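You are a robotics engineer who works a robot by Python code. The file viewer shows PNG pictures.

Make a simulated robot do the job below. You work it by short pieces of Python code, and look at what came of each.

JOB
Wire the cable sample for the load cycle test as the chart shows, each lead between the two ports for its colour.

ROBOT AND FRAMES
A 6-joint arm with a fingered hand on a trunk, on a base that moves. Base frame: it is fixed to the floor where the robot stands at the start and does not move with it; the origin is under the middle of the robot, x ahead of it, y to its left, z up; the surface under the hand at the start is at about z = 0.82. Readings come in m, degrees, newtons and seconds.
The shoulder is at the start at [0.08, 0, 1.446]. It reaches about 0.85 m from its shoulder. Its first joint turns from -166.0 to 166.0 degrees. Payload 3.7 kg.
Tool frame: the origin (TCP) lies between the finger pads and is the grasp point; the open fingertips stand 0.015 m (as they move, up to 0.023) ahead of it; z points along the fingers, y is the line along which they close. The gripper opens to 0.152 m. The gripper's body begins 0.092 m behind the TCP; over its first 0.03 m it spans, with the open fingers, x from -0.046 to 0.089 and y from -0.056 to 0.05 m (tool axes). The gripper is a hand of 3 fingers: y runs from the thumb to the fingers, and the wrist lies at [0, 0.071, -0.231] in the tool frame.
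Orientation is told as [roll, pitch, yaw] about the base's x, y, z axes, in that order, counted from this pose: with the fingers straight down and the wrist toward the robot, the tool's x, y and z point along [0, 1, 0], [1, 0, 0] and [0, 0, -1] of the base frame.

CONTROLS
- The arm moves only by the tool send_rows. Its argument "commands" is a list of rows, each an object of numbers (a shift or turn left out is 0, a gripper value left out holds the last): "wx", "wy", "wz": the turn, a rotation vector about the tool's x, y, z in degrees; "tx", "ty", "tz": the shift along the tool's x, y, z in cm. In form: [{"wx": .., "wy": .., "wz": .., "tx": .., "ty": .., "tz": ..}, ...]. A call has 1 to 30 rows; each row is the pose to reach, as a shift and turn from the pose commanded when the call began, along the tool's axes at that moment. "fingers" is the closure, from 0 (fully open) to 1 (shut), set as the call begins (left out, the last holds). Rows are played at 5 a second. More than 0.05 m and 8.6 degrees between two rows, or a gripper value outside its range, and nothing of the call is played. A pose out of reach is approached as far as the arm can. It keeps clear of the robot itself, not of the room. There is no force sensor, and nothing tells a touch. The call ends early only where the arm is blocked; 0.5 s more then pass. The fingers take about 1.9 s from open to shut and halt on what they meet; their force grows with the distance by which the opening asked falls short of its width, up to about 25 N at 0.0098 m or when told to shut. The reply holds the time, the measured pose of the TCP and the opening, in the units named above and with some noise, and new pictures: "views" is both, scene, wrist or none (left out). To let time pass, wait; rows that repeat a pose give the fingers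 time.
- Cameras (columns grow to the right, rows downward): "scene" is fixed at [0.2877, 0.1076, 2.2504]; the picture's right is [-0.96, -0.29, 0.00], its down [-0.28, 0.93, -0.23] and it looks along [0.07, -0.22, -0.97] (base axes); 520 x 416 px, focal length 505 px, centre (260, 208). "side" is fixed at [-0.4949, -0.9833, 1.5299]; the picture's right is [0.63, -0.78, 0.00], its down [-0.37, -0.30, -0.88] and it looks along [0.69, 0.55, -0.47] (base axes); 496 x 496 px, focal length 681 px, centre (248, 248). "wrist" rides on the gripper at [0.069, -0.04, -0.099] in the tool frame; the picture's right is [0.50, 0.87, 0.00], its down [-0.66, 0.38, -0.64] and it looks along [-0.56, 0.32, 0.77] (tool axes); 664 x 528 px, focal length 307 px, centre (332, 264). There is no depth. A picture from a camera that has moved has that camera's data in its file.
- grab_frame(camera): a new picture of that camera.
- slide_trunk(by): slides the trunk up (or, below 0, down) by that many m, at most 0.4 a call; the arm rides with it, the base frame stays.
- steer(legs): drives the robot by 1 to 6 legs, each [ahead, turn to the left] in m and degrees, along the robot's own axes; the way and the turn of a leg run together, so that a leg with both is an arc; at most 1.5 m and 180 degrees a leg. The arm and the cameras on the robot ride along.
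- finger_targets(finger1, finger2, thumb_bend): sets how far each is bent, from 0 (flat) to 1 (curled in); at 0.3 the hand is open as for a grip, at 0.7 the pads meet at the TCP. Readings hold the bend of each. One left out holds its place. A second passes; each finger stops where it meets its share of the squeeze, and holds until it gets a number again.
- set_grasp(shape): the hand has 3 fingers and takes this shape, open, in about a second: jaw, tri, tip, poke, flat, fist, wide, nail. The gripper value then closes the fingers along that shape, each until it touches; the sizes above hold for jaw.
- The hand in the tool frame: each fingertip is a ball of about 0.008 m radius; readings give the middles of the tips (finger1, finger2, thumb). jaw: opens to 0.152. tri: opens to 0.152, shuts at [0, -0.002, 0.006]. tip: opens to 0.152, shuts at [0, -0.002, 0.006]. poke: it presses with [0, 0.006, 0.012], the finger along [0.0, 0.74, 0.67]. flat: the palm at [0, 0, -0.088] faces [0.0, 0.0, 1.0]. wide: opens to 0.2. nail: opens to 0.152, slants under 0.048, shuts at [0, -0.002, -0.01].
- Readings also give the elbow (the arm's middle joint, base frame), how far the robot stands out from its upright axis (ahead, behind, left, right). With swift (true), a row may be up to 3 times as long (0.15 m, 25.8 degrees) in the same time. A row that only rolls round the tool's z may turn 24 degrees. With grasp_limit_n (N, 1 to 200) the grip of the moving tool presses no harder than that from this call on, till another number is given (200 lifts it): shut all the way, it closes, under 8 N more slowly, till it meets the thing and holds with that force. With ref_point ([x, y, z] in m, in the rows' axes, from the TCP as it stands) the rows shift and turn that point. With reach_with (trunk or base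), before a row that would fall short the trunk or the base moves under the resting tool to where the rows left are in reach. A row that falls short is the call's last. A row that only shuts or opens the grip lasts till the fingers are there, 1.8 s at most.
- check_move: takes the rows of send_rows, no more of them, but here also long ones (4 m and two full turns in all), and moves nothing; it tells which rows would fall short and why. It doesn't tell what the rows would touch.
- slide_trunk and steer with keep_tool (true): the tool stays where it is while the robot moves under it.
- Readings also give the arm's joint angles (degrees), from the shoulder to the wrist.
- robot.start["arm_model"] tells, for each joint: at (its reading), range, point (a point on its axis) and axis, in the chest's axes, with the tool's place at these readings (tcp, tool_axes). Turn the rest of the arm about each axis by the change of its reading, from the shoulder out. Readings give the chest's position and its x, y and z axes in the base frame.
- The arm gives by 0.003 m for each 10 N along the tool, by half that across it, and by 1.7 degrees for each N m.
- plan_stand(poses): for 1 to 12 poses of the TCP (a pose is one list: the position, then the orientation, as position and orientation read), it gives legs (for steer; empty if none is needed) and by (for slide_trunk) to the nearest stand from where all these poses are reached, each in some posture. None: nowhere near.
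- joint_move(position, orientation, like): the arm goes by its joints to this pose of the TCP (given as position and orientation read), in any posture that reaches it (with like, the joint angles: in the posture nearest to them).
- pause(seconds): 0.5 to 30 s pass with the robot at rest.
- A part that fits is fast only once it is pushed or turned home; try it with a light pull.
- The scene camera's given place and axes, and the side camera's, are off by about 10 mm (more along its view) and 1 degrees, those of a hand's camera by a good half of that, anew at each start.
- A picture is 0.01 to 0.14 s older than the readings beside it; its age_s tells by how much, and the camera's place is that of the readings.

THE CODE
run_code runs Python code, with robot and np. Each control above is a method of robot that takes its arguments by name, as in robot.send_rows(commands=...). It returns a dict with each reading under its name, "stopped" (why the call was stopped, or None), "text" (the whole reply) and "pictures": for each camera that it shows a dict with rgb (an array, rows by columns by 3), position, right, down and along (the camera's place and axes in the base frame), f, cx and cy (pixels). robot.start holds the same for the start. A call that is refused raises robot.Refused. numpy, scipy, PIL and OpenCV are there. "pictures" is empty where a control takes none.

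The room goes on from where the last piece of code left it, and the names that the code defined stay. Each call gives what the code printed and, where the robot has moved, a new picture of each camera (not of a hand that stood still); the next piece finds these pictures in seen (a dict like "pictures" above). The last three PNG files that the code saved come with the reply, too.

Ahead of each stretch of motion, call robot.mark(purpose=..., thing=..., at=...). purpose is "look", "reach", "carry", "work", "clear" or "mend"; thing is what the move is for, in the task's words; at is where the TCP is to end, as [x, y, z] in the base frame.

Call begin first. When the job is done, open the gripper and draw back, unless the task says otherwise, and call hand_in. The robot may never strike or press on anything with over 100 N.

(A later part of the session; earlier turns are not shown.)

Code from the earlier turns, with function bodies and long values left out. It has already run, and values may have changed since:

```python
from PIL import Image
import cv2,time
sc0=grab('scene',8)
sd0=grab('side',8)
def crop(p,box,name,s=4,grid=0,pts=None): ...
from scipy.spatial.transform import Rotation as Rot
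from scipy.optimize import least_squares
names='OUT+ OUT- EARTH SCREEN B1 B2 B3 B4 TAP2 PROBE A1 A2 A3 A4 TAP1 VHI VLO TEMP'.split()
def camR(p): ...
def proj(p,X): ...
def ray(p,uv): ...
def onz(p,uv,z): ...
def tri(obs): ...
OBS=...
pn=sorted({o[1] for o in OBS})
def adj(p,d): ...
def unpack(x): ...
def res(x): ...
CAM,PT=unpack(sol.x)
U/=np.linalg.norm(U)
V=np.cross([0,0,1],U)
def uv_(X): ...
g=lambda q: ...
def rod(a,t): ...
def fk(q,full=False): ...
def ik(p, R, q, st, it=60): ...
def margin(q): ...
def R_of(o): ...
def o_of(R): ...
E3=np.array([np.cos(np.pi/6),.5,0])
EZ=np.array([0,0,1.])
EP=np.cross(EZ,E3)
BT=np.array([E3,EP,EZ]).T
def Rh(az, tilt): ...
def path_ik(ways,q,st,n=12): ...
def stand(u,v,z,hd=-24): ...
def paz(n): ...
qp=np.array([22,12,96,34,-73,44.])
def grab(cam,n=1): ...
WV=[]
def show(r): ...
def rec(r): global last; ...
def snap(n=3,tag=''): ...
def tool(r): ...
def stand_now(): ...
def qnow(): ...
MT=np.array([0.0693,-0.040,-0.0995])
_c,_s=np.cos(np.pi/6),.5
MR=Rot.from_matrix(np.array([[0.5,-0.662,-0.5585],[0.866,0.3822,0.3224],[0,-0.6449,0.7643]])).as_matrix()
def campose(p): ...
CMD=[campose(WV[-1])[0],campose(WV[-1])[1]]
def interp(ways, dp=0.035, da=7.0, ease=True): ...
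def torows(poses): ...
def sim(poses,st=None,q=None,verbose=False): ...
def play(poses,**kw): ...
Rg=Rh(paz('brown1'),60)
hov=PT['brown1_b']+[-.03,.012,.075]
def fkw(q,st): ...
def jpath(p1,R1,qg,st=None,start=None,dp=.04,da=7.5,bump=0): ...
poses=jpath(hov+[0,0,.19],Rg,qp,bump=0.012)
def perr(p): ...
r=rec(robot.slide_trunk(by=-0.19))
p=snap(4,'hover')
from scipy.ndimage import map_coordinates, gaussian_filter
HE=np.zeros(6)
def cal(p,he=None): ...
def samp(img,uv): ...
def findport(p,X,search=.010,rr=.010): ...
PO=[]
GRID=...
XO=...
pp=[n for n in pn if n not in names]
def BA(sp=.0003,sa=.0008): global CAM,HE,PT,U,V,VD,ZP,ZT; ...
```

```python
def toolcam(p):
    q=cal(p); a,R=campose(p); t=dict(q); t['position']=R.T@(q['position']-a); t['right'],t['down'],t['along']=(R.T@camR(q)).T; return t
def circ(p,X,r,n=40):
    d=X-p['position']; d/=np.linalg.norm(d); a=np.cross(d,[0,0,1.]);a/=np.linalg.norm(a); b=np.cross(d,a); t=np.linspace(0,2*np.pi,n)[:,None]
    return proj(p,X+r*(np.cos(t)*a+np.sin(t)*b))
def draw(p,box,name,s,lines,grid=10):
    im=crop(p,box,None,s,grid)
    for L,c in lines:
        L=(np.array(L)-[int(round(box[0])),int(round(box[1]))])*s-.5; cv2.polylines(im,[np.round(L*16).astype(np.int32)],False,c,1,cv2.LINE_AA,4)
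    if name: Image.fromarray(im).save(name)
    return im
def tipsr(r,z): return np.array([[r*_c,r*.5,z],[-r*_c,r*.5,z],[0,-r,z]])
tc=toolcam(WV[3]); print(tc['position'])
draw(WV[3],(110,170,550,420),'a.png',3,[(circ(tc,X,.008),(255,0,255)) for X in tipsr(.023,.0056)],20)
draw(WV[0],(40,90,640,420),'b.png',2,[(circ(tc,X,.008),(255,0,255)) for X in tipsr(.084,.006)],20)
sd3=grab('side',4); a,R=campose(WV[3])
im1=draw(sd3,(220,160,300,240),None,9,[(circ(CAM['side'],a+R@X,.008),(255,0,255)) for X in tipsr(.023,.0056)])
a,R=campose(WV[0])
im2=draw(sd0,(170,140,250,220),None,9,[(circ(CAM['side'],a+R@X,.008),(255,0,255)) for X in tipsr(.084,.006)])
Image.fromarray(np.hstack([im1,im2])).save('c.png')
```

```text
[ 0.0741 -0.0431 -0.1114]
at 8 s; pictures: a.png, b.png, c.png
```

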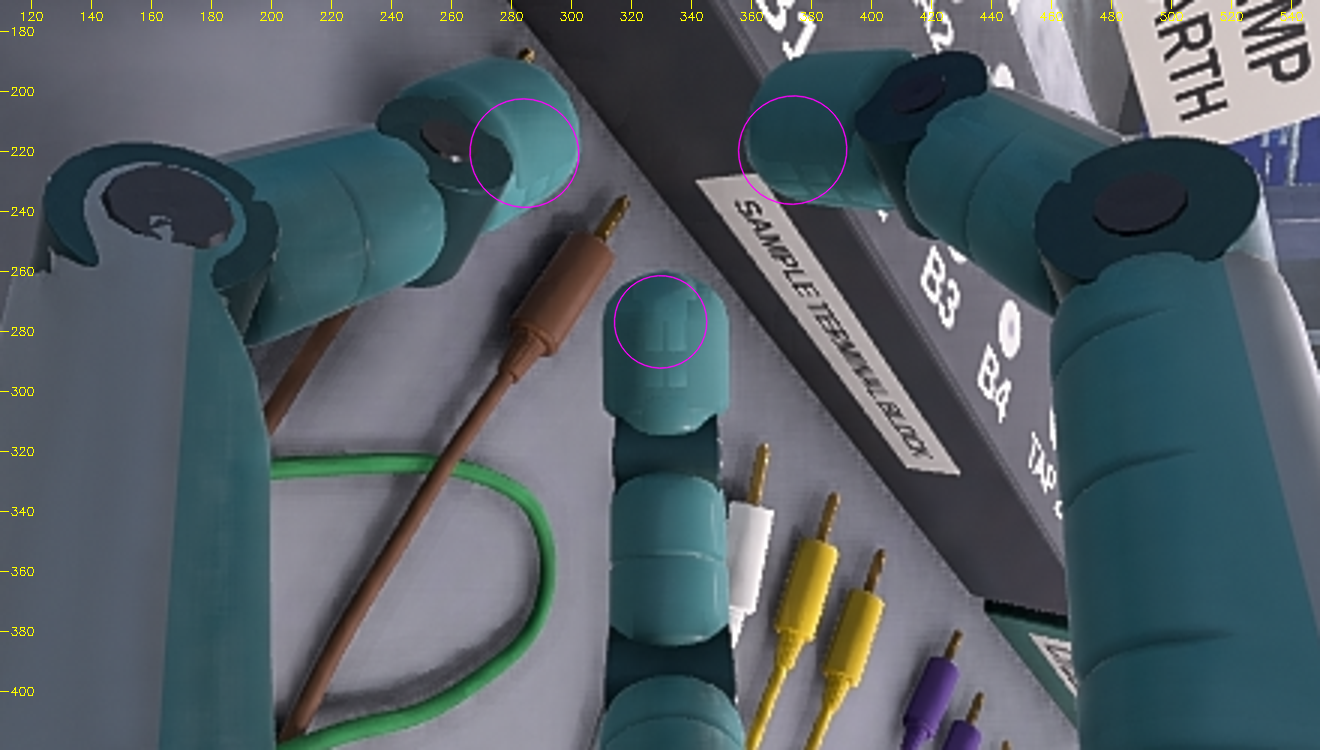

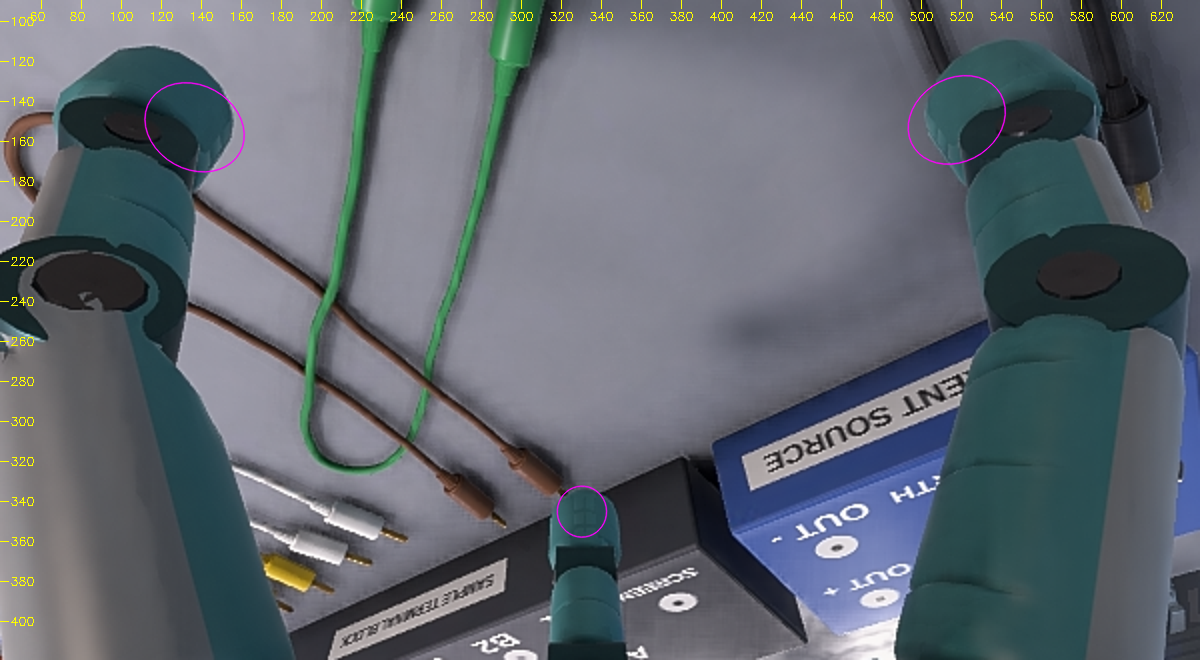

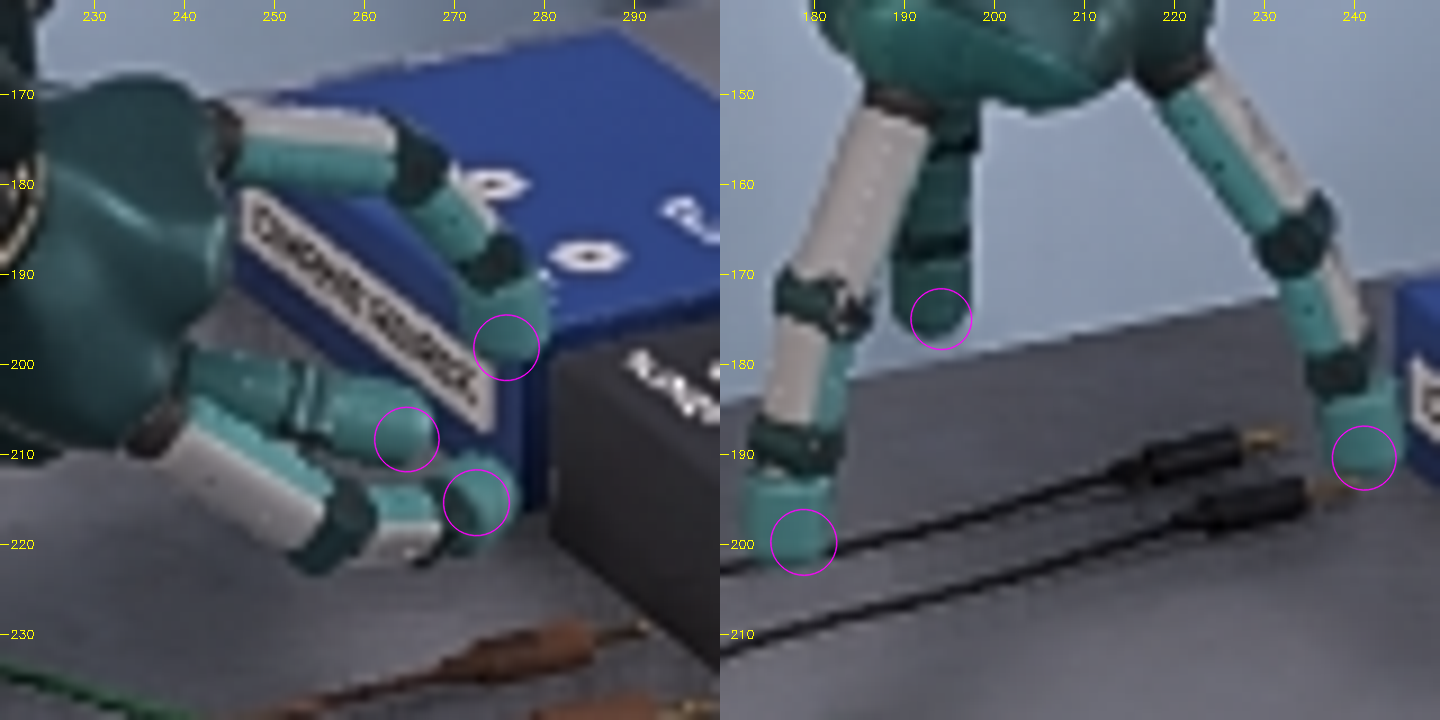

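```python
def fingerres(he):
    p=dict(position=MT,right=MR[:,0],down=MR[:,1],along=MR[:,2],f=307.,cx=332.,cy=264.); t=cal(p,he); r=[]
    for rr,z,a,b,top,cx in [(.084,.006,503,156,333.7,332.5),(.023,.0056,359,302.5,260.3,331.7)]:
        T=tipsr(rr,z); c=[circ(t,X,.008,60) for X in T]
        r+=[(c[0][:,0].min()-a)/1.5,(c[2][:,0].max()-b)/1.5,(c[1][:,1].min()-top)/2,(proj(t,T[1])[0,0]-cx)/.7]
    return np.array(r)
import inspect
def BA(sp=.0003,sa=.0008,verbose=True):
    global HE,CAM,PT,U,V,ZT,ZP,VD
    vs=sorted({o[0] for o in PO}|{o[0] for o in XO}); nv=len(vs)
    def up(x):
        he=x[:6]; C={'scene':adj(sc0,x[6:12]),'side':adj(sd0,x[12:18])}
        o=np.r_[x[18:20],x[21]]; u=np.array([np.cos(x[20]),np.sin(x[20]),0]); v=np.cross([0,0,1],u)
        X={}
        for k,n in enumerate(names):
            g=np.array(GRID[n]); X[n]=o+u*g[0]+v*g[1]
            if k<3: X[n]=X[n]+x[23:26]
            elif k>=15: X[n]=X[n]+x[26:29]
        for n,xy in zip(pp,x[29:29+2*len(pp)].reshape(-1,2)): X[n]=np.r_[xy,x[22]]
        d=x[29+2*len(pp):].reshape(-1,6)
        W={i:adj(cal(WV[i],he),d[k]) for k,i in enumerate(vs)}
        return he,C,X,W,d,u,v
    fo=[o for o in OBS if o[0]!='wrist']
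    def res(x):
        he,C,X,W,d,u,v=up(x); r=[]
        for i in vs:
            L=[o for o in PO if o[0]==i]
            if L: r.append(((proj(W[i],np.array([X[o[1]] for o in L]))-np.array([o[2] for o in L]))/.15).ravel())
        for i,n,q,s in XO: r.append((proj(W[i],X[n])[0]-q)/s)
        for c in C:
            L=[o for o in fo if o[0]==c]; r.append(((proj(C[c],np.array([X[o[1]] for o in L]))-np.array([o[2] for o in L]))/np.array([o[3] for o in L])[:,None]).ravel())
        r+=[fingerres(he),he[:3]/[.005,.005,.008],he[3:]/.008,x[6:9]/.01,x[9:12]/.015,x[12:15]/.01,x[15:18]/.015,x[23:29]/.0005,(d[:,:3]/sp).ravel(),(d[:,3:]/sa).ravel()]
        return np.concatenate(r)
    x0=np.r_[HE,np.zeros(12),PT['B1'][:2],np.arctan2(U[1],U[0]),PT['B1'][2],ZT,np.zeros(6),np.array([PT[n][:2] for n in pp]).ravel(),np.zeros(6*nv)]
    s=least_squares(res,x0,loss='soft_l1',x_scale=.003,max_nfev=30)
    HE,CAM,PT,W,d,U,V=up(s.x); ZT=s.x[22]; ZP=s.x[21]; VD=dict(zip(vs,d))
    cov=np.sqrt(np.diag(np.linalg.inv(s.jac.T@s.jac)))
    print('HE',HE*1000,'+-',cov[:6]*1000); print('grid',s.x[18:23],'+-',cov[18:23]*1000,'box offs',s.x[23:29]*1000)
    print('port rms px',np.sqrt(np.mean(s.fun[:2*len(PO)]**2))*.15,'all',np.sqrt(np.mean(s.fun**2)),fingerres(HE))
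    if verbose: print((d*1000).round(2))
BA()
tc=toolcam(WV[3])
# joint hubs of finger1 (side face 10 mm off its plane)
for nm,q in [('knuckle',(489.5,237.5)),('mid',(415.5,200.5)),('knuckle open',(579,227)),('mid open',(551,150))]:
    for off in (.008,.010):
        d=ray(tc,q); t=(-off-tc['position']@EP)/(d@EP); X=tc['position']+t*d; print(nm,off,'r',X@E3,'z',X[2])
for n in ['brown1','brown2']: print(PT[n+'_b'],PT[n+'_t'],paz(n))
```

```text
HE [-0.8268  3.5305 -7.7905 -5.196   7.7587 13.933 ] +- [0.2559 0.3947 0.7116 1.0163 0.8738 1.5826]
grid [ 0.6683 -0.2158 -1.993   0.8763  0.827 ] +- [0.3972 0.6073 1.7371 0.6021 0.6894] box offs [ 0.0129 -0.1706 -0.0927  0.0199  0.3111  0.0792]
port rms px 0.06233560202098137 all 0.5693615613214167 [-0.2686  0.1967  0.3441 -0.5886 -0.3282  0.4927  0.5031 -0.3684]
[[-0.13 -0.76 -0.02  0.03 -0.22 -0.89]
 [ 0.75  0.25 -0.55  0.8  -0.06  0.21]
 [-0.25  0.09  0.36 -0.01  0.18 -0.34]
 [ 0.05  0.01  0.05 -0.54  0.42  0.33]]
knuckle 0.008 r 0.053640917548262126 z -0.04063166981365858
knuckle 0.01 r 0.053227262999223646 z -0.04273780085312115
mid 0.008 r 0.04026057511075405 z -0.0078124857857145985
mid 0.01 r 0.04026690599880975 z -0.010948753341744305
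knuckle open 0.008 r 0.07070395320216481 z -0.048738165324454005
knuckle open 0.01 r 0.06975471994722046 z -0.05058984771461599
mid open 0.008 r 0.08181193874004122 z -0.01536788599275589
mid open 0.01 r 0.08051404533808279 z -0.0182670028126818
[ 0.6059 -0.1632  0.827 ] [ 0.6351 -0.1758  0.827 ] -23.200785732601812
[ 0.5828 -0.199   0.827 ] [ 0.6116 -0.2146  0.827 ] -28.397860660165552
at 8 s; pictures: none, as the robot has not moved
```

```python
DIM=dict(rb=.0065,lb=.030,rp=.002,lp=.019)
def basis(a):
    b=np.cross(a,[0.1,0.2,1.]); b/=np.linalg.norm(b); return b,np.cross(a,b)
def sil(p,F,a,D=None,ends=True):
    # outline points with outward 3-D normals; F = middle of the body's front face, a = pin direction
    D=D or DIM; C=p['position']; w=C-F; wa=w@a; wp=w-wa*a; d=np.linalg.norm(wp); e1=wp/d; e2=np.cross(a,e1)
    P=[];N=[];K=[]
    for r,ss,k in [(D['rb'],np.linspace(-D['lb']+.002,-.002,16),0),(D['rp'],np.linspace(.006 if wa<0 else .002,D['lp']-.003,10),1)]:
        c=r/d; s=np.sqrt(1-c*c)
        for sg in (1,-1):
            n=c*e1+sg*s*e2
            for t in ss: P.append(F+a*t+r*n);N.append(n);K.append(k)
    T=F+a*(D['lp']-D['rp']); v=(C-T)/np.linalg.norm(C-T); f=a-(a@v)*v; f/=np.linalg.norm(f); g=np.cross(v,f)
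    for t in np.linspace(-.9,.9,7):
        n=np.cos(t)*f+np.sin(t)*g; P.append(T+D['rp']*n);N.append(n);K.append(2)
    if ends:
        for t in [-1.15,-1.0,-.85,-.7,-.55,.55,.7,.85,1.0,1.15]:
            n=np.cos(t)*e1+np.sin(t)*e2; m=np.array([-1,1,1])
            nf=n if wa<0 else -n
            P.append(F+D['rb']*nf);N.append(a+.0*nf);K.append(3)
        for t in [-1.25,-1.1,-.95,.95,1.1,1.25]:
            n=np.cos(t)*e1+np.sin(t)*e2; nr=-n if wa+D['lb']<0 else n
            P.append(F-a*D['lb']+D['rb']*nr);N.append(-a);K.append(4)
    return np.array(P),np.array(N),np.array(K)
def outline(p,F,a,D=None):
    D=D or DIM; P,N,K=sil(p,F,a,D,False); b,c=basis(a); t=np.linspace(0,2*np.pi,30)[:,None]; ring=D['rb']*(np.cos(t)*b+np.sin(t)*c)
    L=[P[:16],P[16:32],P[32:42],P[42:52],P[52:59],F+ring,F-a*D['lb']+ring]
    return [(proj(p,x),(255,0,255)) for x in L]
def edges(p,F,a,rng,D=None,mask=None):
    P,N,K=sil(p,F,a,D); uv=proj(p,P); n=proj(p,P+N*1e-4)-uv
    # end rims: take the normal of the projected rim
    for i in np.where(K>=3)[0]:
        c=F if K[i]==3 else F-a*(D or DIM)['lb']; tg=np.cross(a,P[i]-c); t2=proj(p,P[i]+tg*.01)[0]-uv[i]; m=np.array([-t2[1],t2[0]]); n[i]=m*np.sign(m@n[i])
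    n/=np.linalg.norm(n,axis=1)[:,None]
    ts=np.arange(-rng-1,rng+1.01,.25); img=np.asarray(p['rgb'],float); out=[]
    for i in range(len(P)):
        if mask is not None and mask(P[i],uv[i]): continue
        tg=np.array([-n[i,1],n[i,0]]); pr=0
        for o in (-.7,0,.7): q=uv[i]+ts[:,None]*n[i]+o*tg; pr=pr+np.array([samp(img[...,c],q) for c in range(3)]).T/3
        if np.isnan(pr).any(): continue
        g=pr[8:]-pr[:-8]; tt=ts[4:-4]; lum=g.mean(1); ch=g-lum[:,None]
        if K[i] in (1,2): m=np.maximum(-(g[:,0]*.6+g[:,1]*.4-g[:,2]),0)*2
        else: m=np.sqrt((ch**2).sum(1)*4+lum**2*.5)
        m2=m*np.exp(-.5*(tt/(rng*.9))**2); k=m2.argmax()
        if m[k]<8 or k in(0,len(tt)-1): continue
        w=np.maximum(m-.6*m[k],0)*(np.abs(tt-tt[k])<=1.3); t=(w*tt).sum()/w.sum()
        out.append((i,uv[i]+t*n[i],n[i],K[i]))
    return out
def fitplug(views,par,x0,prior=None,rngs=(5,3,2,1.5),mask=None):
    x=np.array(x0,float)
    for rng in rngs:
        E=[edges(p,*par(x)[:2],rng,par(x)[2] if len(par(x))>2 else None,mask) for p in views]
        def res(x):
            r=[];o=par(x)
            for p,e in zip(views,E):
                if not e: continue
                uv=proj(p,sil(p,o[0],o[1],o[2] if len(o)>2 else None)[0]); r.append([(uv[i]-q)@n/.4 for i,q,n,k in e])
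            if prior: r.append(prior(x))
            return np.concatenate(r)
        s=least_squares(res,x,loss='cauchy' if rng<4 else 'soft_l1',x_scale='jac'); x=s.x
    return x,s,E
def hdir(az): return np.array([np.cos(np.radians(az)),np.sin(np.radians(az)),0])
for n,vi in [('brown1',[1]),('brown2',[1]),('brown2',[3]),('yellow1',[1]),('yellow1',[3]),('green1',[0])]:
    a=paz(n); F=PT[n+'_t']-hdir(a)*.019
    par=lambda x:(np.r_[x[:2],ZT],hdir(x[2]),dict(rb=x[3],lb=x[4],rp=x[5],lp=x[6]))
    vs=[cal(WV[i]) for i in vi]
    x,s,E=fitplug(vs,par,[F[0],F[1],a,.0065,.03,.002,.019]); print(n,vi,x[:3],x[3:]*1000,len(E[0]),np.median(np.abs(s.fun))*.4)
    c=proj(vs[0],par(x)[0])[0]
    if n[0] in 'bg': ims=globals().setdefault('ims',[]); ims.append(draw(vs[0],(round(c[0])-50,round(c[1])-60,round(c[0])+50,round(c[1])+60),None,4,outline(vs[0],*par(x))))
Image.fromarray(np.hstack(ims)).save('a.png'); ims=[]
```

```text
brown1 [1] [  0.6172  -0.1681 -25.419 ] [ 6.4929 28.8932  1.6269 18.8019] 75 0.07137523039854288
brown2 [1] [  0.5946  -0.2059 -29.9699] [ 6.478  29.0676  1.6454 18.6505] 75 0.06559423382417263
brown2 [3] [  0.5949  -0.2054 -29.3375] [ 6.5123 27.9401  1.6573 18.6428] 75 0.06953694971525418
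yellow1 [1] [  0.5267  -0.331  -21.0188] [ 6.489  29.4325  1.7754 18.841 ] 75 0.07939858886613689
yellow1 [3] [  0.5272  -0.33   -20.6709] [ 6.3258 29.2188  1.8512 18.9753] 75 0.06149364263842153
green1 [0] [  0.4995   0.0441 102.7969] [ 6.3881 28.1192  1.6716 19.9149] 75 0.09183378495841038
at 8 s; pictures: a.png
```

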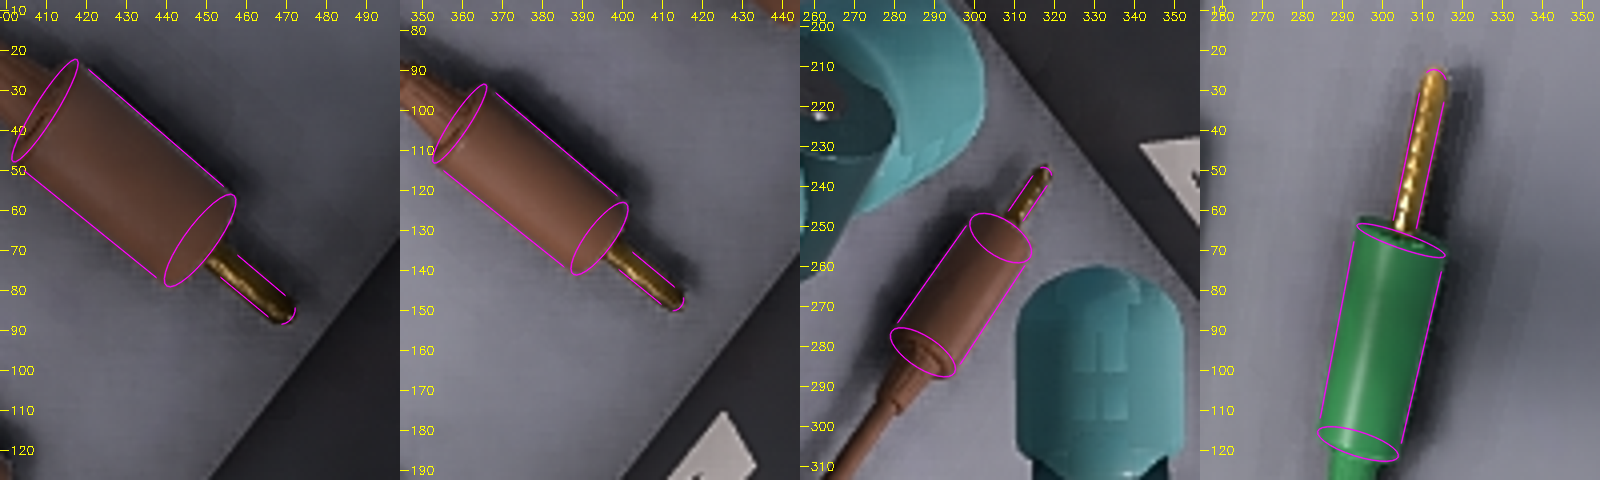

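```python
DIM.update(lb=.0292,lp=.0187,rp=.0017)
TH=58.; TAB=ZT-.0065
def pinch(r): return -.5*r*E3+.006*EZ
def fit_table(views,F,az,mask=None,rngs=(6,3,2,1.5),z=None):
    par=lambda x:(np.r_[x[:2],ZT if z is None else z],hdir(x[2]))
    x,s,E=fitplug(views,par,[F[0],F[1],az],mask=mask,rngs=rngs); return par(x)[0],x[2],s,E
F,az,s,E=fit_table([cal(WV[1])],np.array([.6172,-.1681]),-25.4); print(F,az)
def grasp_pose(F,az,h,r=.020,s=.0235,th=None):
    R=Rh(az,th or TH); P=np.array(F)-hdir(az)*s; P[2]=TAB+h; return P-R@pinch(r),R
g=grasp_pose(F,az,.016); 
robot.mark(purpose='reach',thing='brown lead, first plug',at=[float(x) for x in grasp_pose(F,az,.009)[0]])
poses=interp([(g[0]+[0,0,.02],g[1],.025),(g[0],g[1],.01)]); sim(poses,verbose=True)
r=play(poses,fingers=.84); show(r); p=snap(3,'pre brown1'); print(perr(p))
c=cal(p); tc=toolcam(p)
draw(p,(220,130,440,350),'a.png',5,outline(c,F,hdir(az))+[(circ(tc,np.array(X),.008),(0,255,255)) for X in r['fingertips']],20)
crop(grab('side',4),(220,180,320,260),'b.png',10,10)
```

```text
[ 0.6173 -0.1681  0.827 ] -25.39670377275592
[[ -6.7   0.9 123.1  28.5 -84.4  58.    0.   23.9]
 [ -5.9   2.  118.8  29.6 -82.9  55.9   0.   28.2]
 [ -5.9   1.3 117.2  29.8 -81.   54.8   0.   29.8]
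 [ -5.9   0.8 115.6  30.  -79.1  53.7   0.   31.4]]
{'stopped': None, 'time': 8.9, 'position': [0.597, -0.1557, 0.8463], 'orientation': [54.1, -25.3, -98.2], 'grip_width': 0.0243, 'bend': [0.64, 0.64, 0.63], 'fingertips': [[0.0184, 0.01, 0.0062], [-0.0184, 0.0101, 0.0057], [-0.0002, -0.0205, 0.0063]], 'joint angles': [-5.8, 0.7, 0.0, 115.6, 30.0, -79.3, 53.4], 'chest position': [0.0628, -0.013, 1.2565]}
(array([-1.0645,  0.8883, -0.6062]), array([-0.1464,  0.0045,  0.1705]))
at 9 s; pictures: scene, wrist, side, a.png, b.png
```

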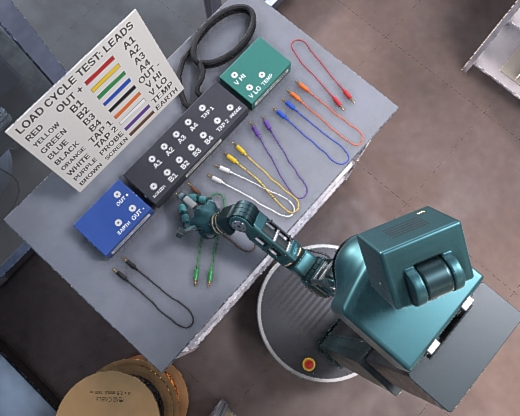

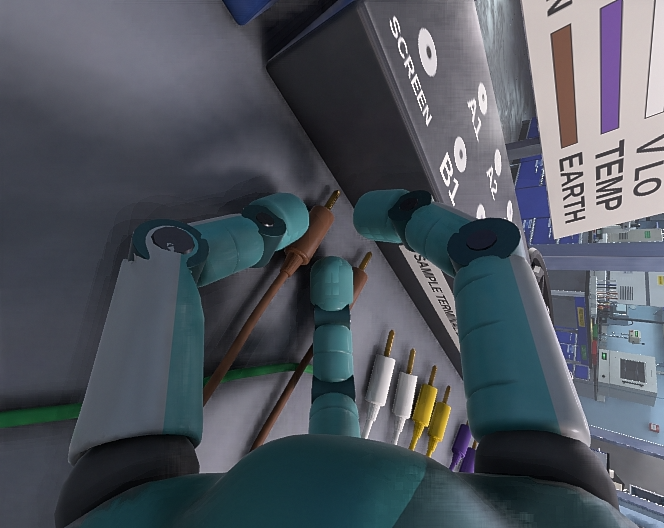

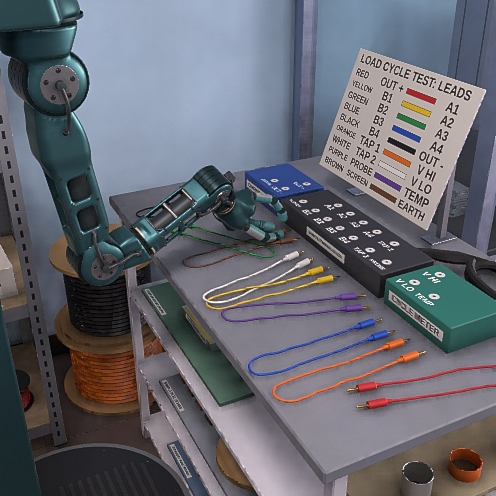

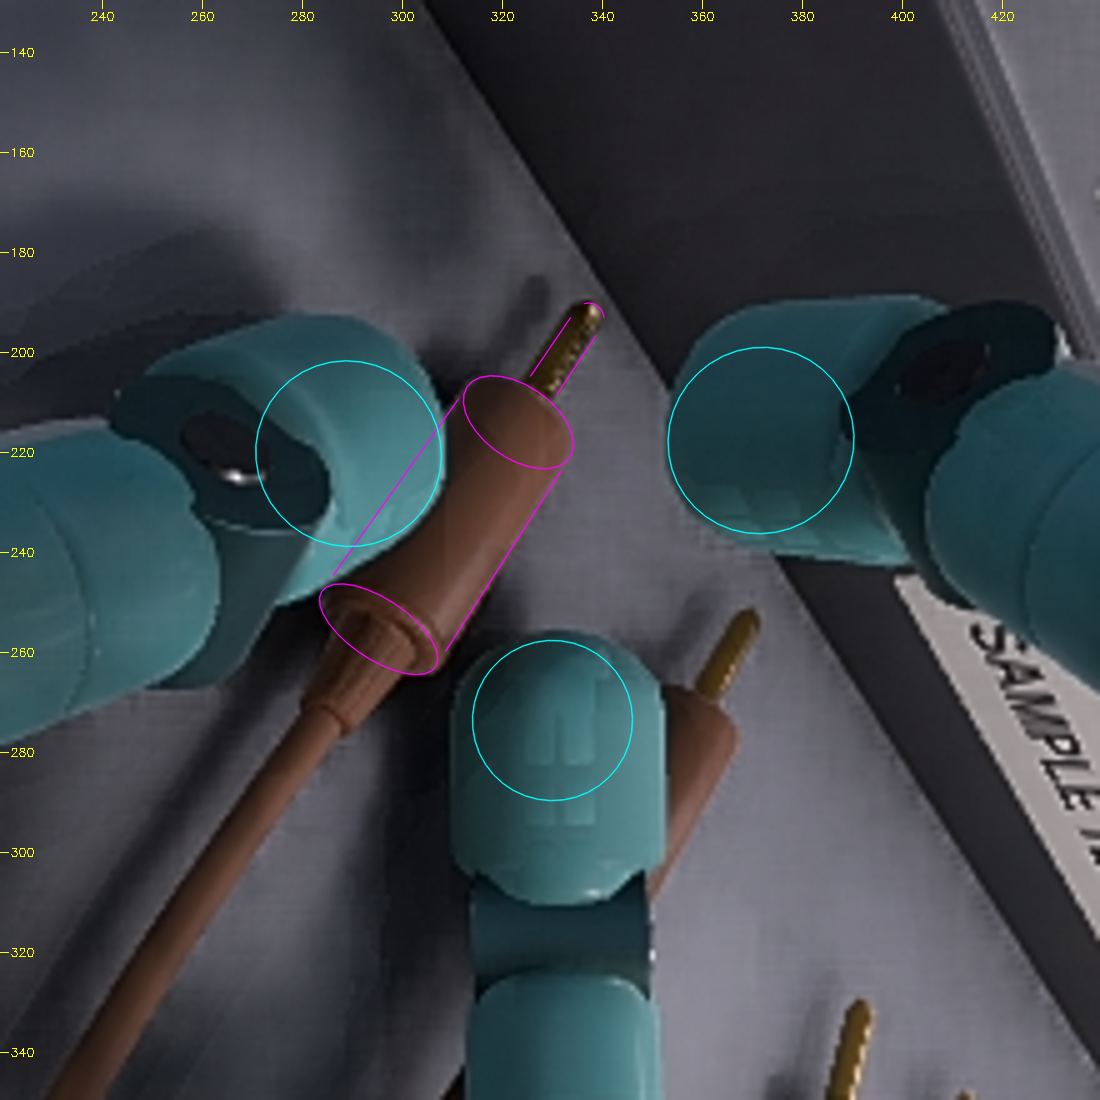

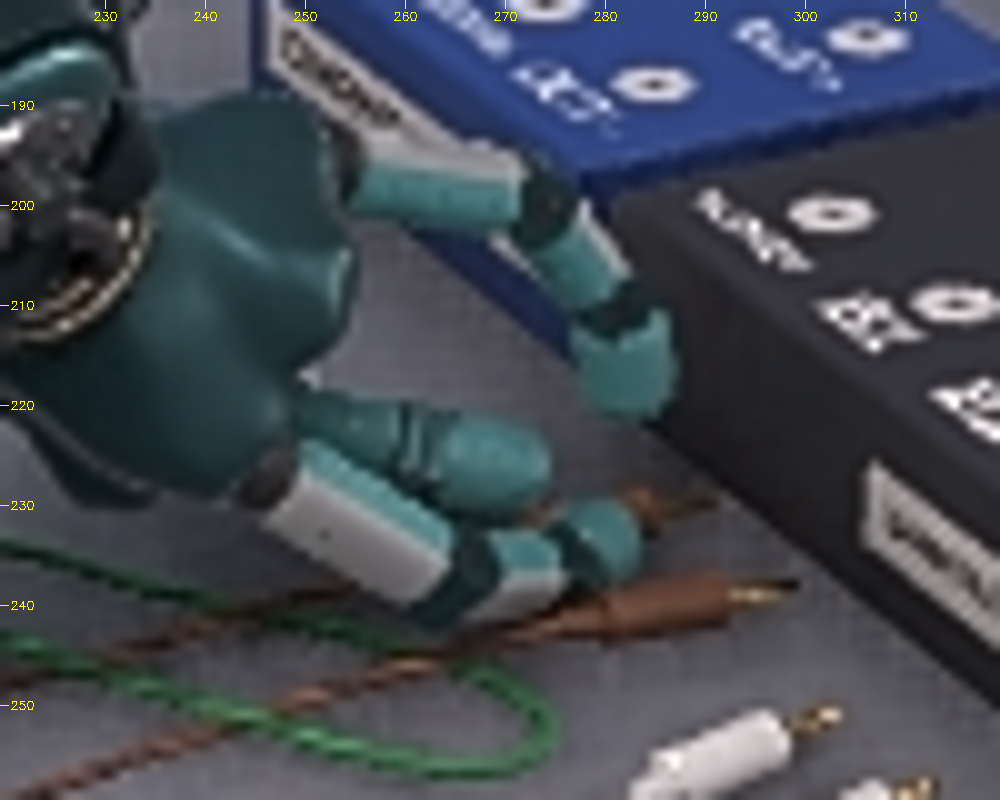

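```python
def addports(i,verbose=False):
    v=WV[i]
    for n in names:
        d=findport(cal(v),PT[n],.004,.0094)
        if d and d['score']>.75 and d['inl']>=50:
            PO.append((i,n,d['uv']))
            if verbose: print(i,n,((d['X']-PT[n])*1000).round(1),round(d['r']*1000,2),d['inl'],round(d['score'],2))
addports(len(WV)-1,True)
e=perr(p)[0]/1000
g=grasp_pose(F,az,.009)
r=play(interp([(g[0]-[e[0],e[1],0],g[1],.004)])); show(r); p=snap(3,'down brown1'); print(perr(p))
def tipsw(p,r): a,R=campose(p); return np.array(r['fingertips'])@R.T+a
print(tipsw(p,r)[:,2]-TAB)
c=cal(p); tc=toolcam(p)
draw(p,(220,130,440,350),'a.png',5,outline(c,F,hdir(az))+[(circ(tc,np.array(X),.008),(0,255,255)) for X in r['fingertips']],20)
crop(grab('side',4),(220,180,320,260),'b.png',10,10)
```

```text
4 SCREEN [-0.9  0.6  0. ] 9.74 72 0.93
4 B1 [-1.   0.8  0. ] 9.61 70 0.91
4 A1 [-0.8  0.5  0. ] 9.58 66 0.89
4 A2 [-0.8  0.5  0. ] 9.49 60 0.84
{'stopped': None, 'time': 9.6, 'position': [0.5971, -0.1589, 0.841], 'orientation': [54.1, -25.1, -98.3], 'grip_width': 0.0243, 'bend': [0.64, 0.64, 0.63], 'fingertips': [[0.0184, 0.01, 0.0062], [-0.0184, 0.0101, 0.0057], [-0.0002, -0.0205, 0.0063]], 'joint angles': [-5.6, 0.7, 0.0, 114.2, 30.2, -78.1, 52.6], 'chest position': [0.0626, -0.0129, 1.2566]}
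(array([-0.6299,  0.4963,  2.0817]), array([-0.154 ,  0.0552,  0.0274]))
[0.0372 0.0105 0.0105]
at 10 s; pictures: scene, wrist, side, a.png, b.png
```

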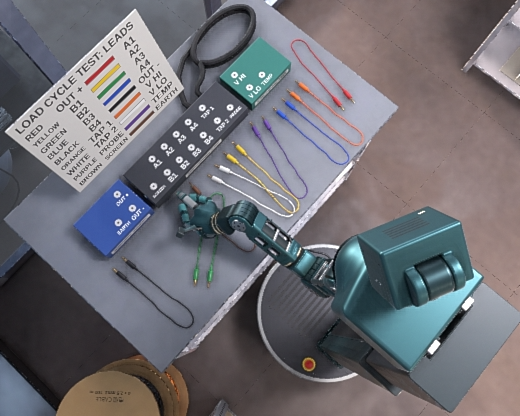

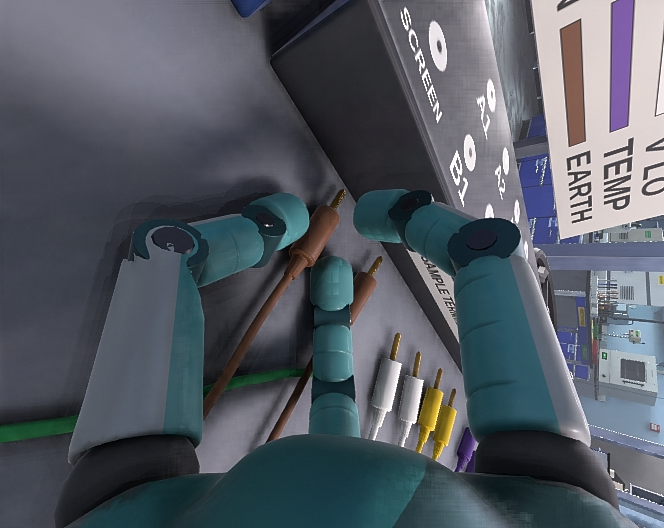

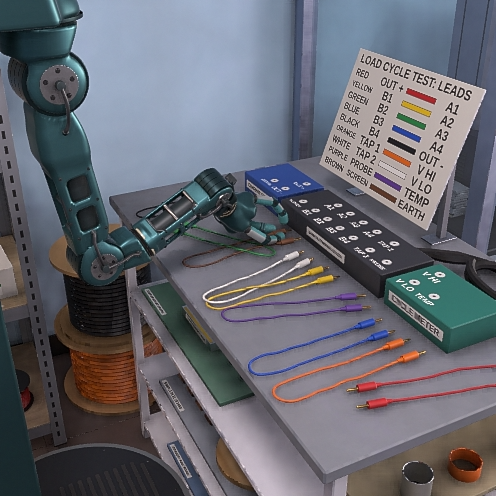

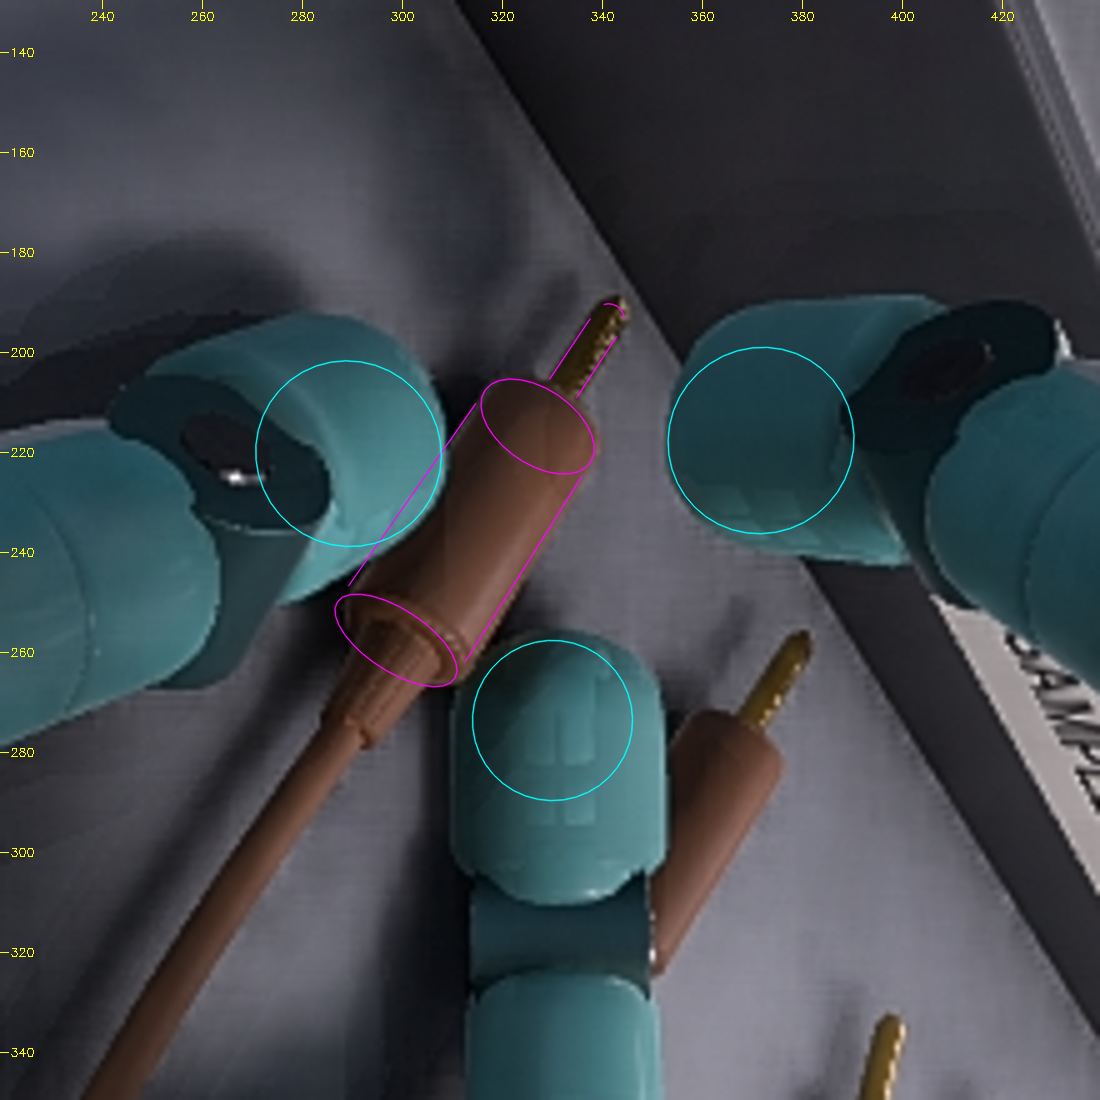

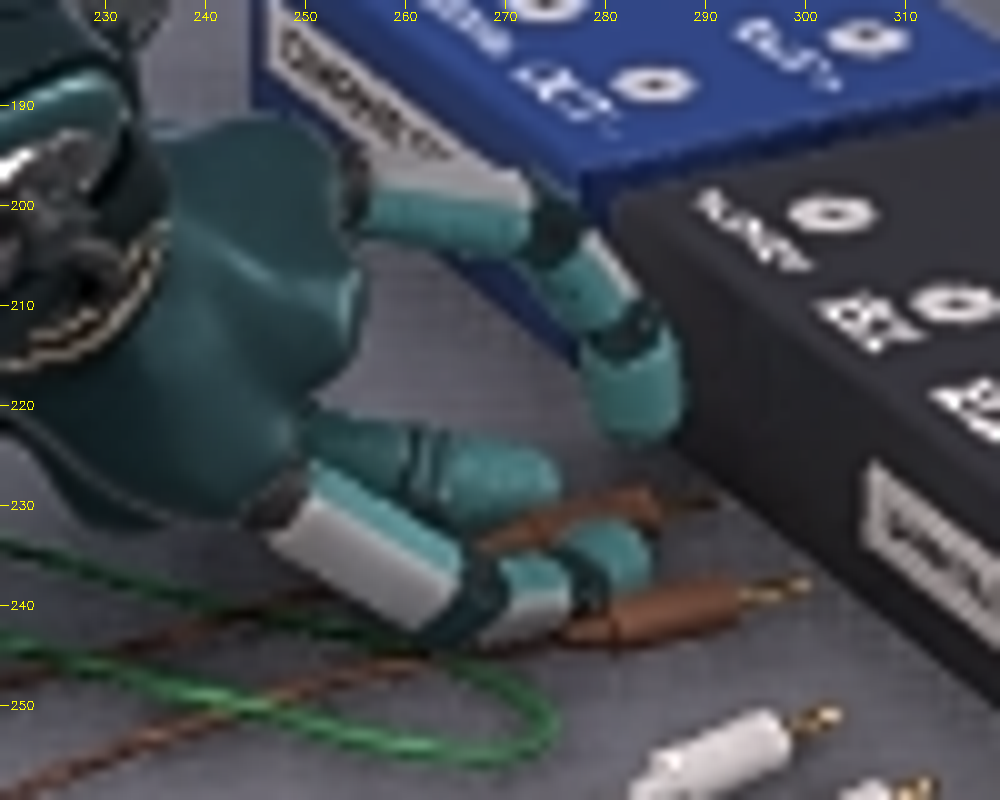

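```python
addports(len(WV)-1,True)
BA(sp=.0007,sa=.0012)
TAB=ZT-.0065
def refine(p,verbose=False,minl=40):
    c=cal(p); L=[]
    for n in names:
        d=findport(c,PT[n],.004,.0094)
        if d and d['score']>.62 and d['inl']>=minl and abs(d['r']-.0095)<.0005: L.append((n,d['uv'],d['inl']))
    if not L: c['used']=[]; c['d']=np.zeros(6); return c
    X=np.array([PT[l[0]] for l in L]); Q=np.array([l[1] for l in L]); sg=np.array([.15 if l[2]>55 else .4 for l in L])[:,None]
    s=least_squares(lambda d:np.r_[((proj(adj(c,d),X)-Q)/sg).ravel(),d[:3]/.0008,d[3:]/.0012],np.zeros(6),x_scale=.001,loss='soft_l1')
    q=adj(c,s.x); q['used']=[l[0] for l in L]; q['d']=s.x
    if verbose: print('refine',q['used'],(s.x*1000).round(2),'res',np.abs(s.fun[:-6]*.15).max().round(2))
    return q
def TC():
    return cal(dict(position=MT,right=MR[:,0],down=MR[:,1],along=MR[:,2],f=307.,cx=332.,cy=264.))
def toolof(c):
    t=TC(); R=camR(c)@camR(t).T; return c['position']-R@t['position'],R
for v in WV[-2:]:
    c=refine(v,True); a,R=toolof(c); print(a,(np.array(v['r']['fingertips'])@R.T+a)[:,2]-TAB)
print(CMD[0])
```

```text
5 SCREEN [ 2.1 -1.6  0. ] 9.91 72 0.9
5 B1 [ 1.5 -2.6  0. ] 9.82 70 0.9
5 A1 [ 2.8 -3.4  0. ] 9.81 65 0.87
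5 A2 [ 2.3 -4.3  0. ] 9.71 63 0.83
HE [-0.8475  3.5224 -7.6085 -5.0535  7.4624 13.1903] +- [0.24   0.5352 0.6994 1.1451 0.7959 1.6156]
grid [ 0.668  -0.2156 -1.9926  0.8762  0.827 ] +- [0.5363 0.6787 1.7806 0.6481 0.728 ] box offs [-0.0238 -0.1196 -0.0352 -0.0103  0.2863  0.1233]
port rms px 0.05481321547569582 all 0.5191611155812476 [ 0.0773  0.1929  0.4066 -0.4975 -0.1864  0.5843  0.532  -0.1909]
[[-0.4  -0.54  0.05  0.3  -0.72 -1.07]
 [ 0.63  0.62 -0.45  0.64 -0.15 -0.05]
 [-0.59  0.35  0.72  0.25  0.14 -0.4 ]
 [-0.19  0.3   0.2  -0.71  0.7   0.11]
 [ 0.42 -0.23  0.23 -0.02  0.2   0.12]
 [ 0.23 -0.43 -1.09 -0.08  0.12  0.79]]
refine ['SCREEN', 'B1', 'A1', 'A2', 'A3'] [ 0.42 -0.22  0.23 -0.07  0.26  0.06] res 0.08
[ 0.5956 -0.1575  0.8478] [0.0418 0.0151 0.0151]
refine ['SCREEN', 'B1', 'A1', 'A2', 'A4'] [ 0.25 -0.4  -1.1  -0.19  0.15  0.61] res 0.13
[ 0.597  -0.1589  0.8422] [0.0361 0.0095 0.0094]
[ 0.5973 -0.159   0.8412]
at 10 s; pictures: none, as the robot has not moved
```

```python
r=play([(CMD[0]+[0,0,-.002],CMD[1])]); show(r); p=snap(2,'press'); c=refine(p,True); a,R=toolof(c); print((a-CMD[0])*1000,np.degrees(Rot.from_matrix(R@CMD[1].T).as_rotvec()),(np.array(r['fingertips'])@R.T+a)[:,2]-TAB)
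r=play([(CMD[0],CMD[1])],fingers=1.0); show(r); p=snap(3,'closed'); c=refine(p,True); a,R=toolof(c); print((a-CMD[0])*1000,np.degrees(Rot.from_matrix(R@CMD[1].T).as_rotvec()),(np.array(r['fingertips'])@R.T+a)[:,2]-TAB)
tc=TC()
draw(p,(220,130,440,350),'a.png',5,outline(c,F,hdir(az))+[(circ(tc,np.array(X),.008),(0,255,255)) for X in r['fingertips']],20)
crop(grab('side',4),(220,180,320,260),'b.png',10,10)
```

```text
{'stopped': None, 'time': 10.4, 'position': [0.5984, -0.1578, 0.8403], 'orientation': [54.3, -25.3, -98.4], 'grip_width': 0.0245, 'bend': [0.64, 0.64, 0.63], 'fingertips': [[0.0184, 0.01, 0.0062], [-0.0172, 0.0098, 0.0058], [-0.0006, -0.0203, 0.0066]], 'joint angles': [-5.6, 0.6, 0.0, 114.0, 30.2, -77.8, 52.4], 'chest position': [0.0611, -0.0129, 1.2556]}
refine ['SCREEN', 'B1', 'A1', 'A2', 'A3', 'A4'] [-0.33  0.16 -0.58 -0.12  0.16  0.49] res 0.09
[0.0592 0.2484 2.2543] [-0.2593 -0.1215  0.1212] [0.0354 0.0094 0.0083]
{'stopped': None, 'time': 11.2, 'position': [0.5974, -0.159, 0.8386], 'orientation': [54.1, -25.3, -98.4], 'grip_width': 0.0103, 'bend': [0.68, 0.66, 0.67], 'fingertips': [[0.0108, 0.0065, 0.0063], [-0.013, 0.0082, 0.0072], [-0.0003, -0.0151, 0.0073]], 'joint angles': [-5.6, 0.6, 0.0, 113.9, 30.2, -77.8, 52.4], 'chest position': [0.0612, -0.0131, 1.2555]}
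refine ['SCREEN', 'B1', 'B2', 'B3', 'B4', 'A1', 'A2', 'A3', 'A4', 'TAP1'] [-0.53 -0.38 -0.47 -0.17  1.64  0.45] res 0.2
[-0.4319  0.0244  0.6059] [-0.2209  0.0556  0.0519] [0.0266 0.0094 0.0087]
at 12 s; pictures: scene, wrist, side, a.png, b.png
```

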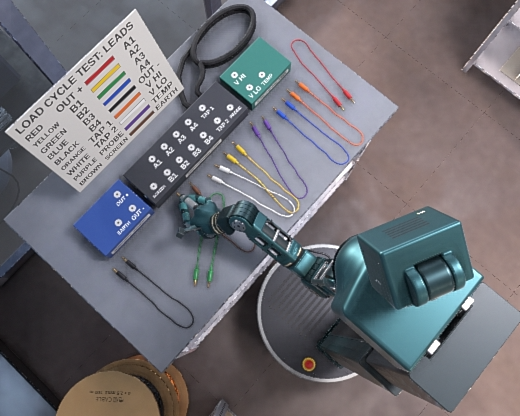

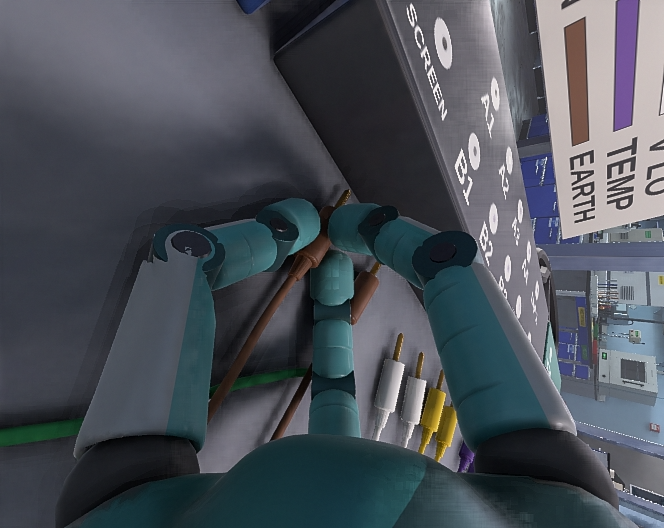

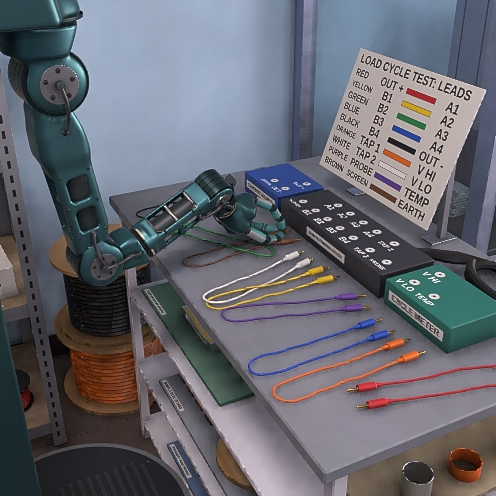

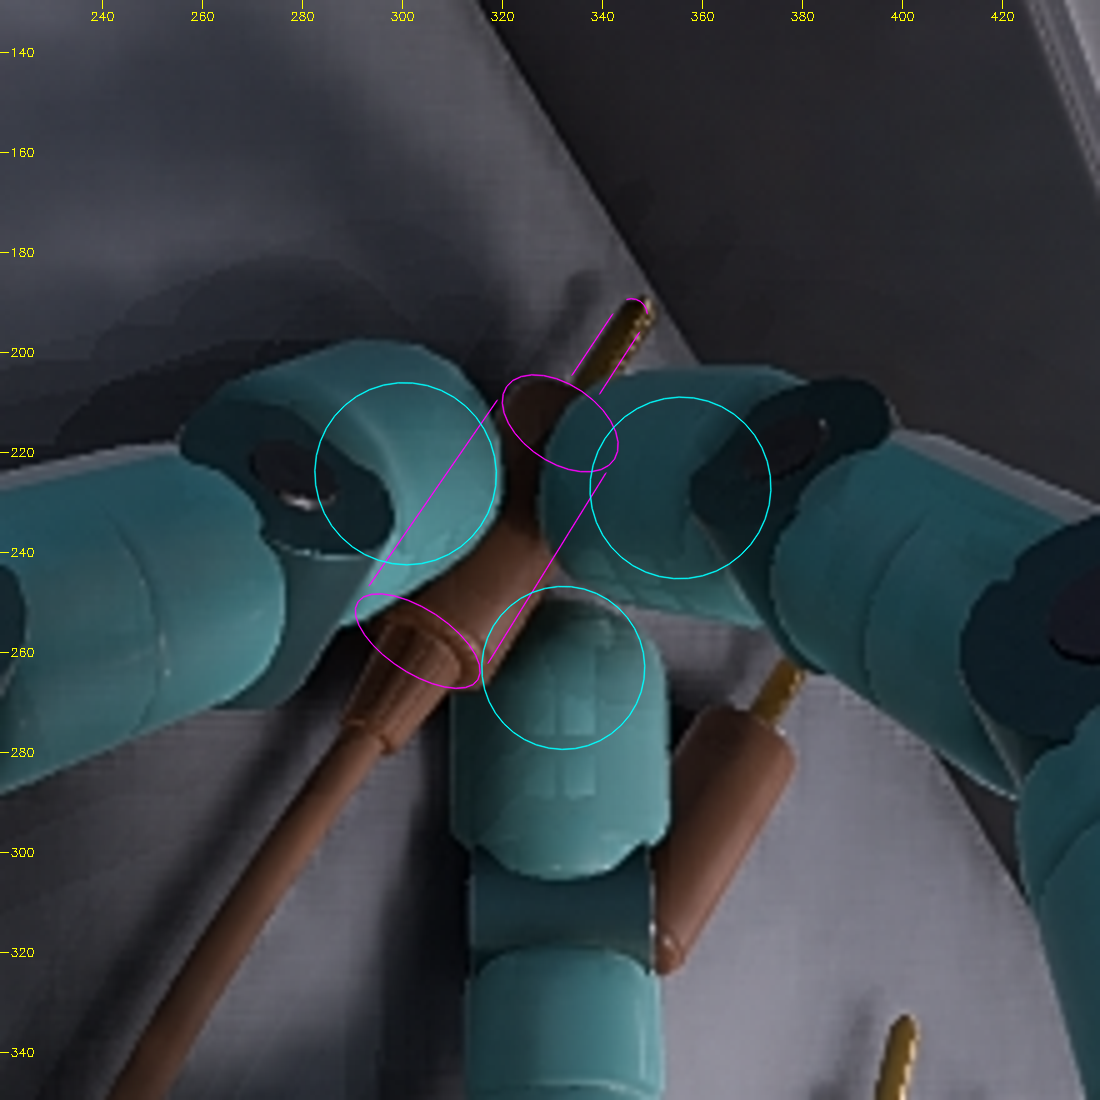

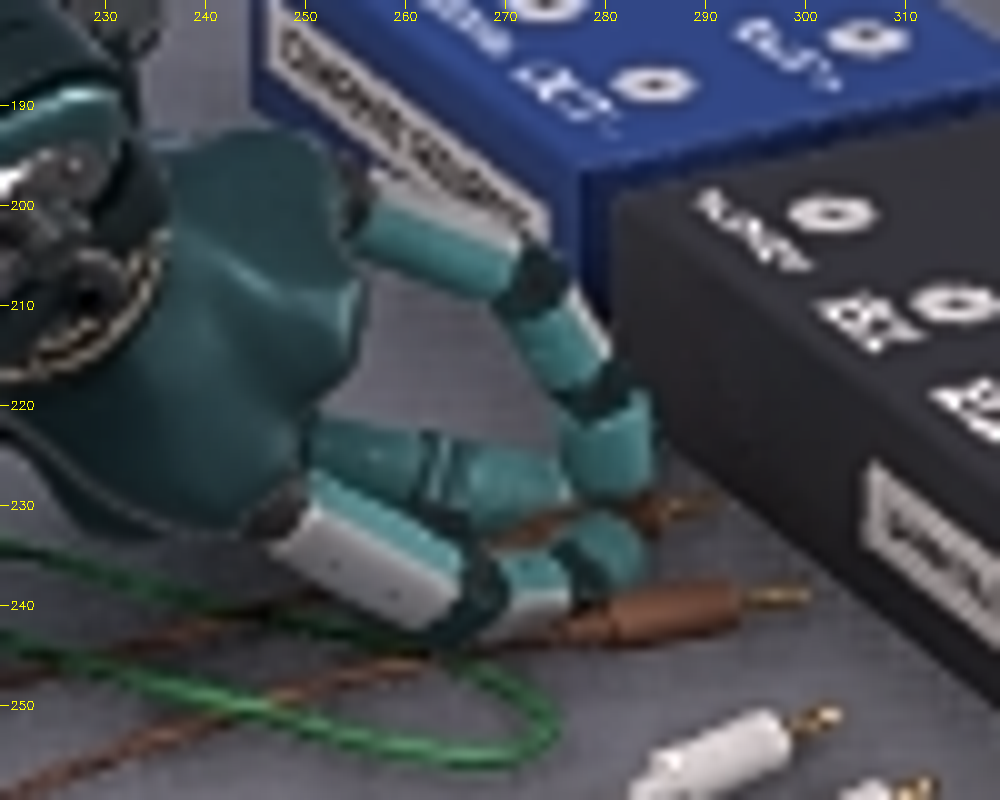

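```python
cg=c; a,R=toolof(cg); Ft=R.T@(F-a); at=R.T@hdir(az); print('on table, tool frame',Ft@BT,at@BT)
robot.mark(purpose='carry',thing='brown lead, first plug',at=[float(x) for x in PT['EARTH']+[0,0,.025]])
r=play(interp([(CMD[0]+[0,0,.008],CMD[1],.004),(CMD[0]+[0,0,.06]-V*.005,CMD[1],.015)])); show(r); p=snap(3,'lifted')
tc=TC()
draw(p,(220,130,440,350),'a.png',5,outline(tc,Ft,at)+[(circ(tc,np.array(X),.008),(0,255,255)) for X in r['fingertips']],20)
crop(grab('side',4),(180,150,320,280),'b.png',8,10)
```

```text
on table, tool frame [ 0.001  -0.0005  0.0257] [0.5293 0.0009 0.8485]
{'stopped': None, 'time': 13.3, 'position': [0.5946, -0.1561, 0.898], 'orientation': [54.0, -25.2, -98.3], 'grip_width': 0.0, 'bend': [0.71, 0.7, 0.7], 'fingertips': [[0.0044, 0.0024, 0.0063], [-0.007, 0.0041, 0.0053], [0.0005, -0.0064, 0.0053]], 'joint angles': [-5.6, 4.0, 0.0, 123.8, 29.5, -89.3, 59.1], 'chest position': [0.0616, -0.0129, 1.2565]}
at 13 s; pictures: scene, wrist, side, a.png, b.png
```

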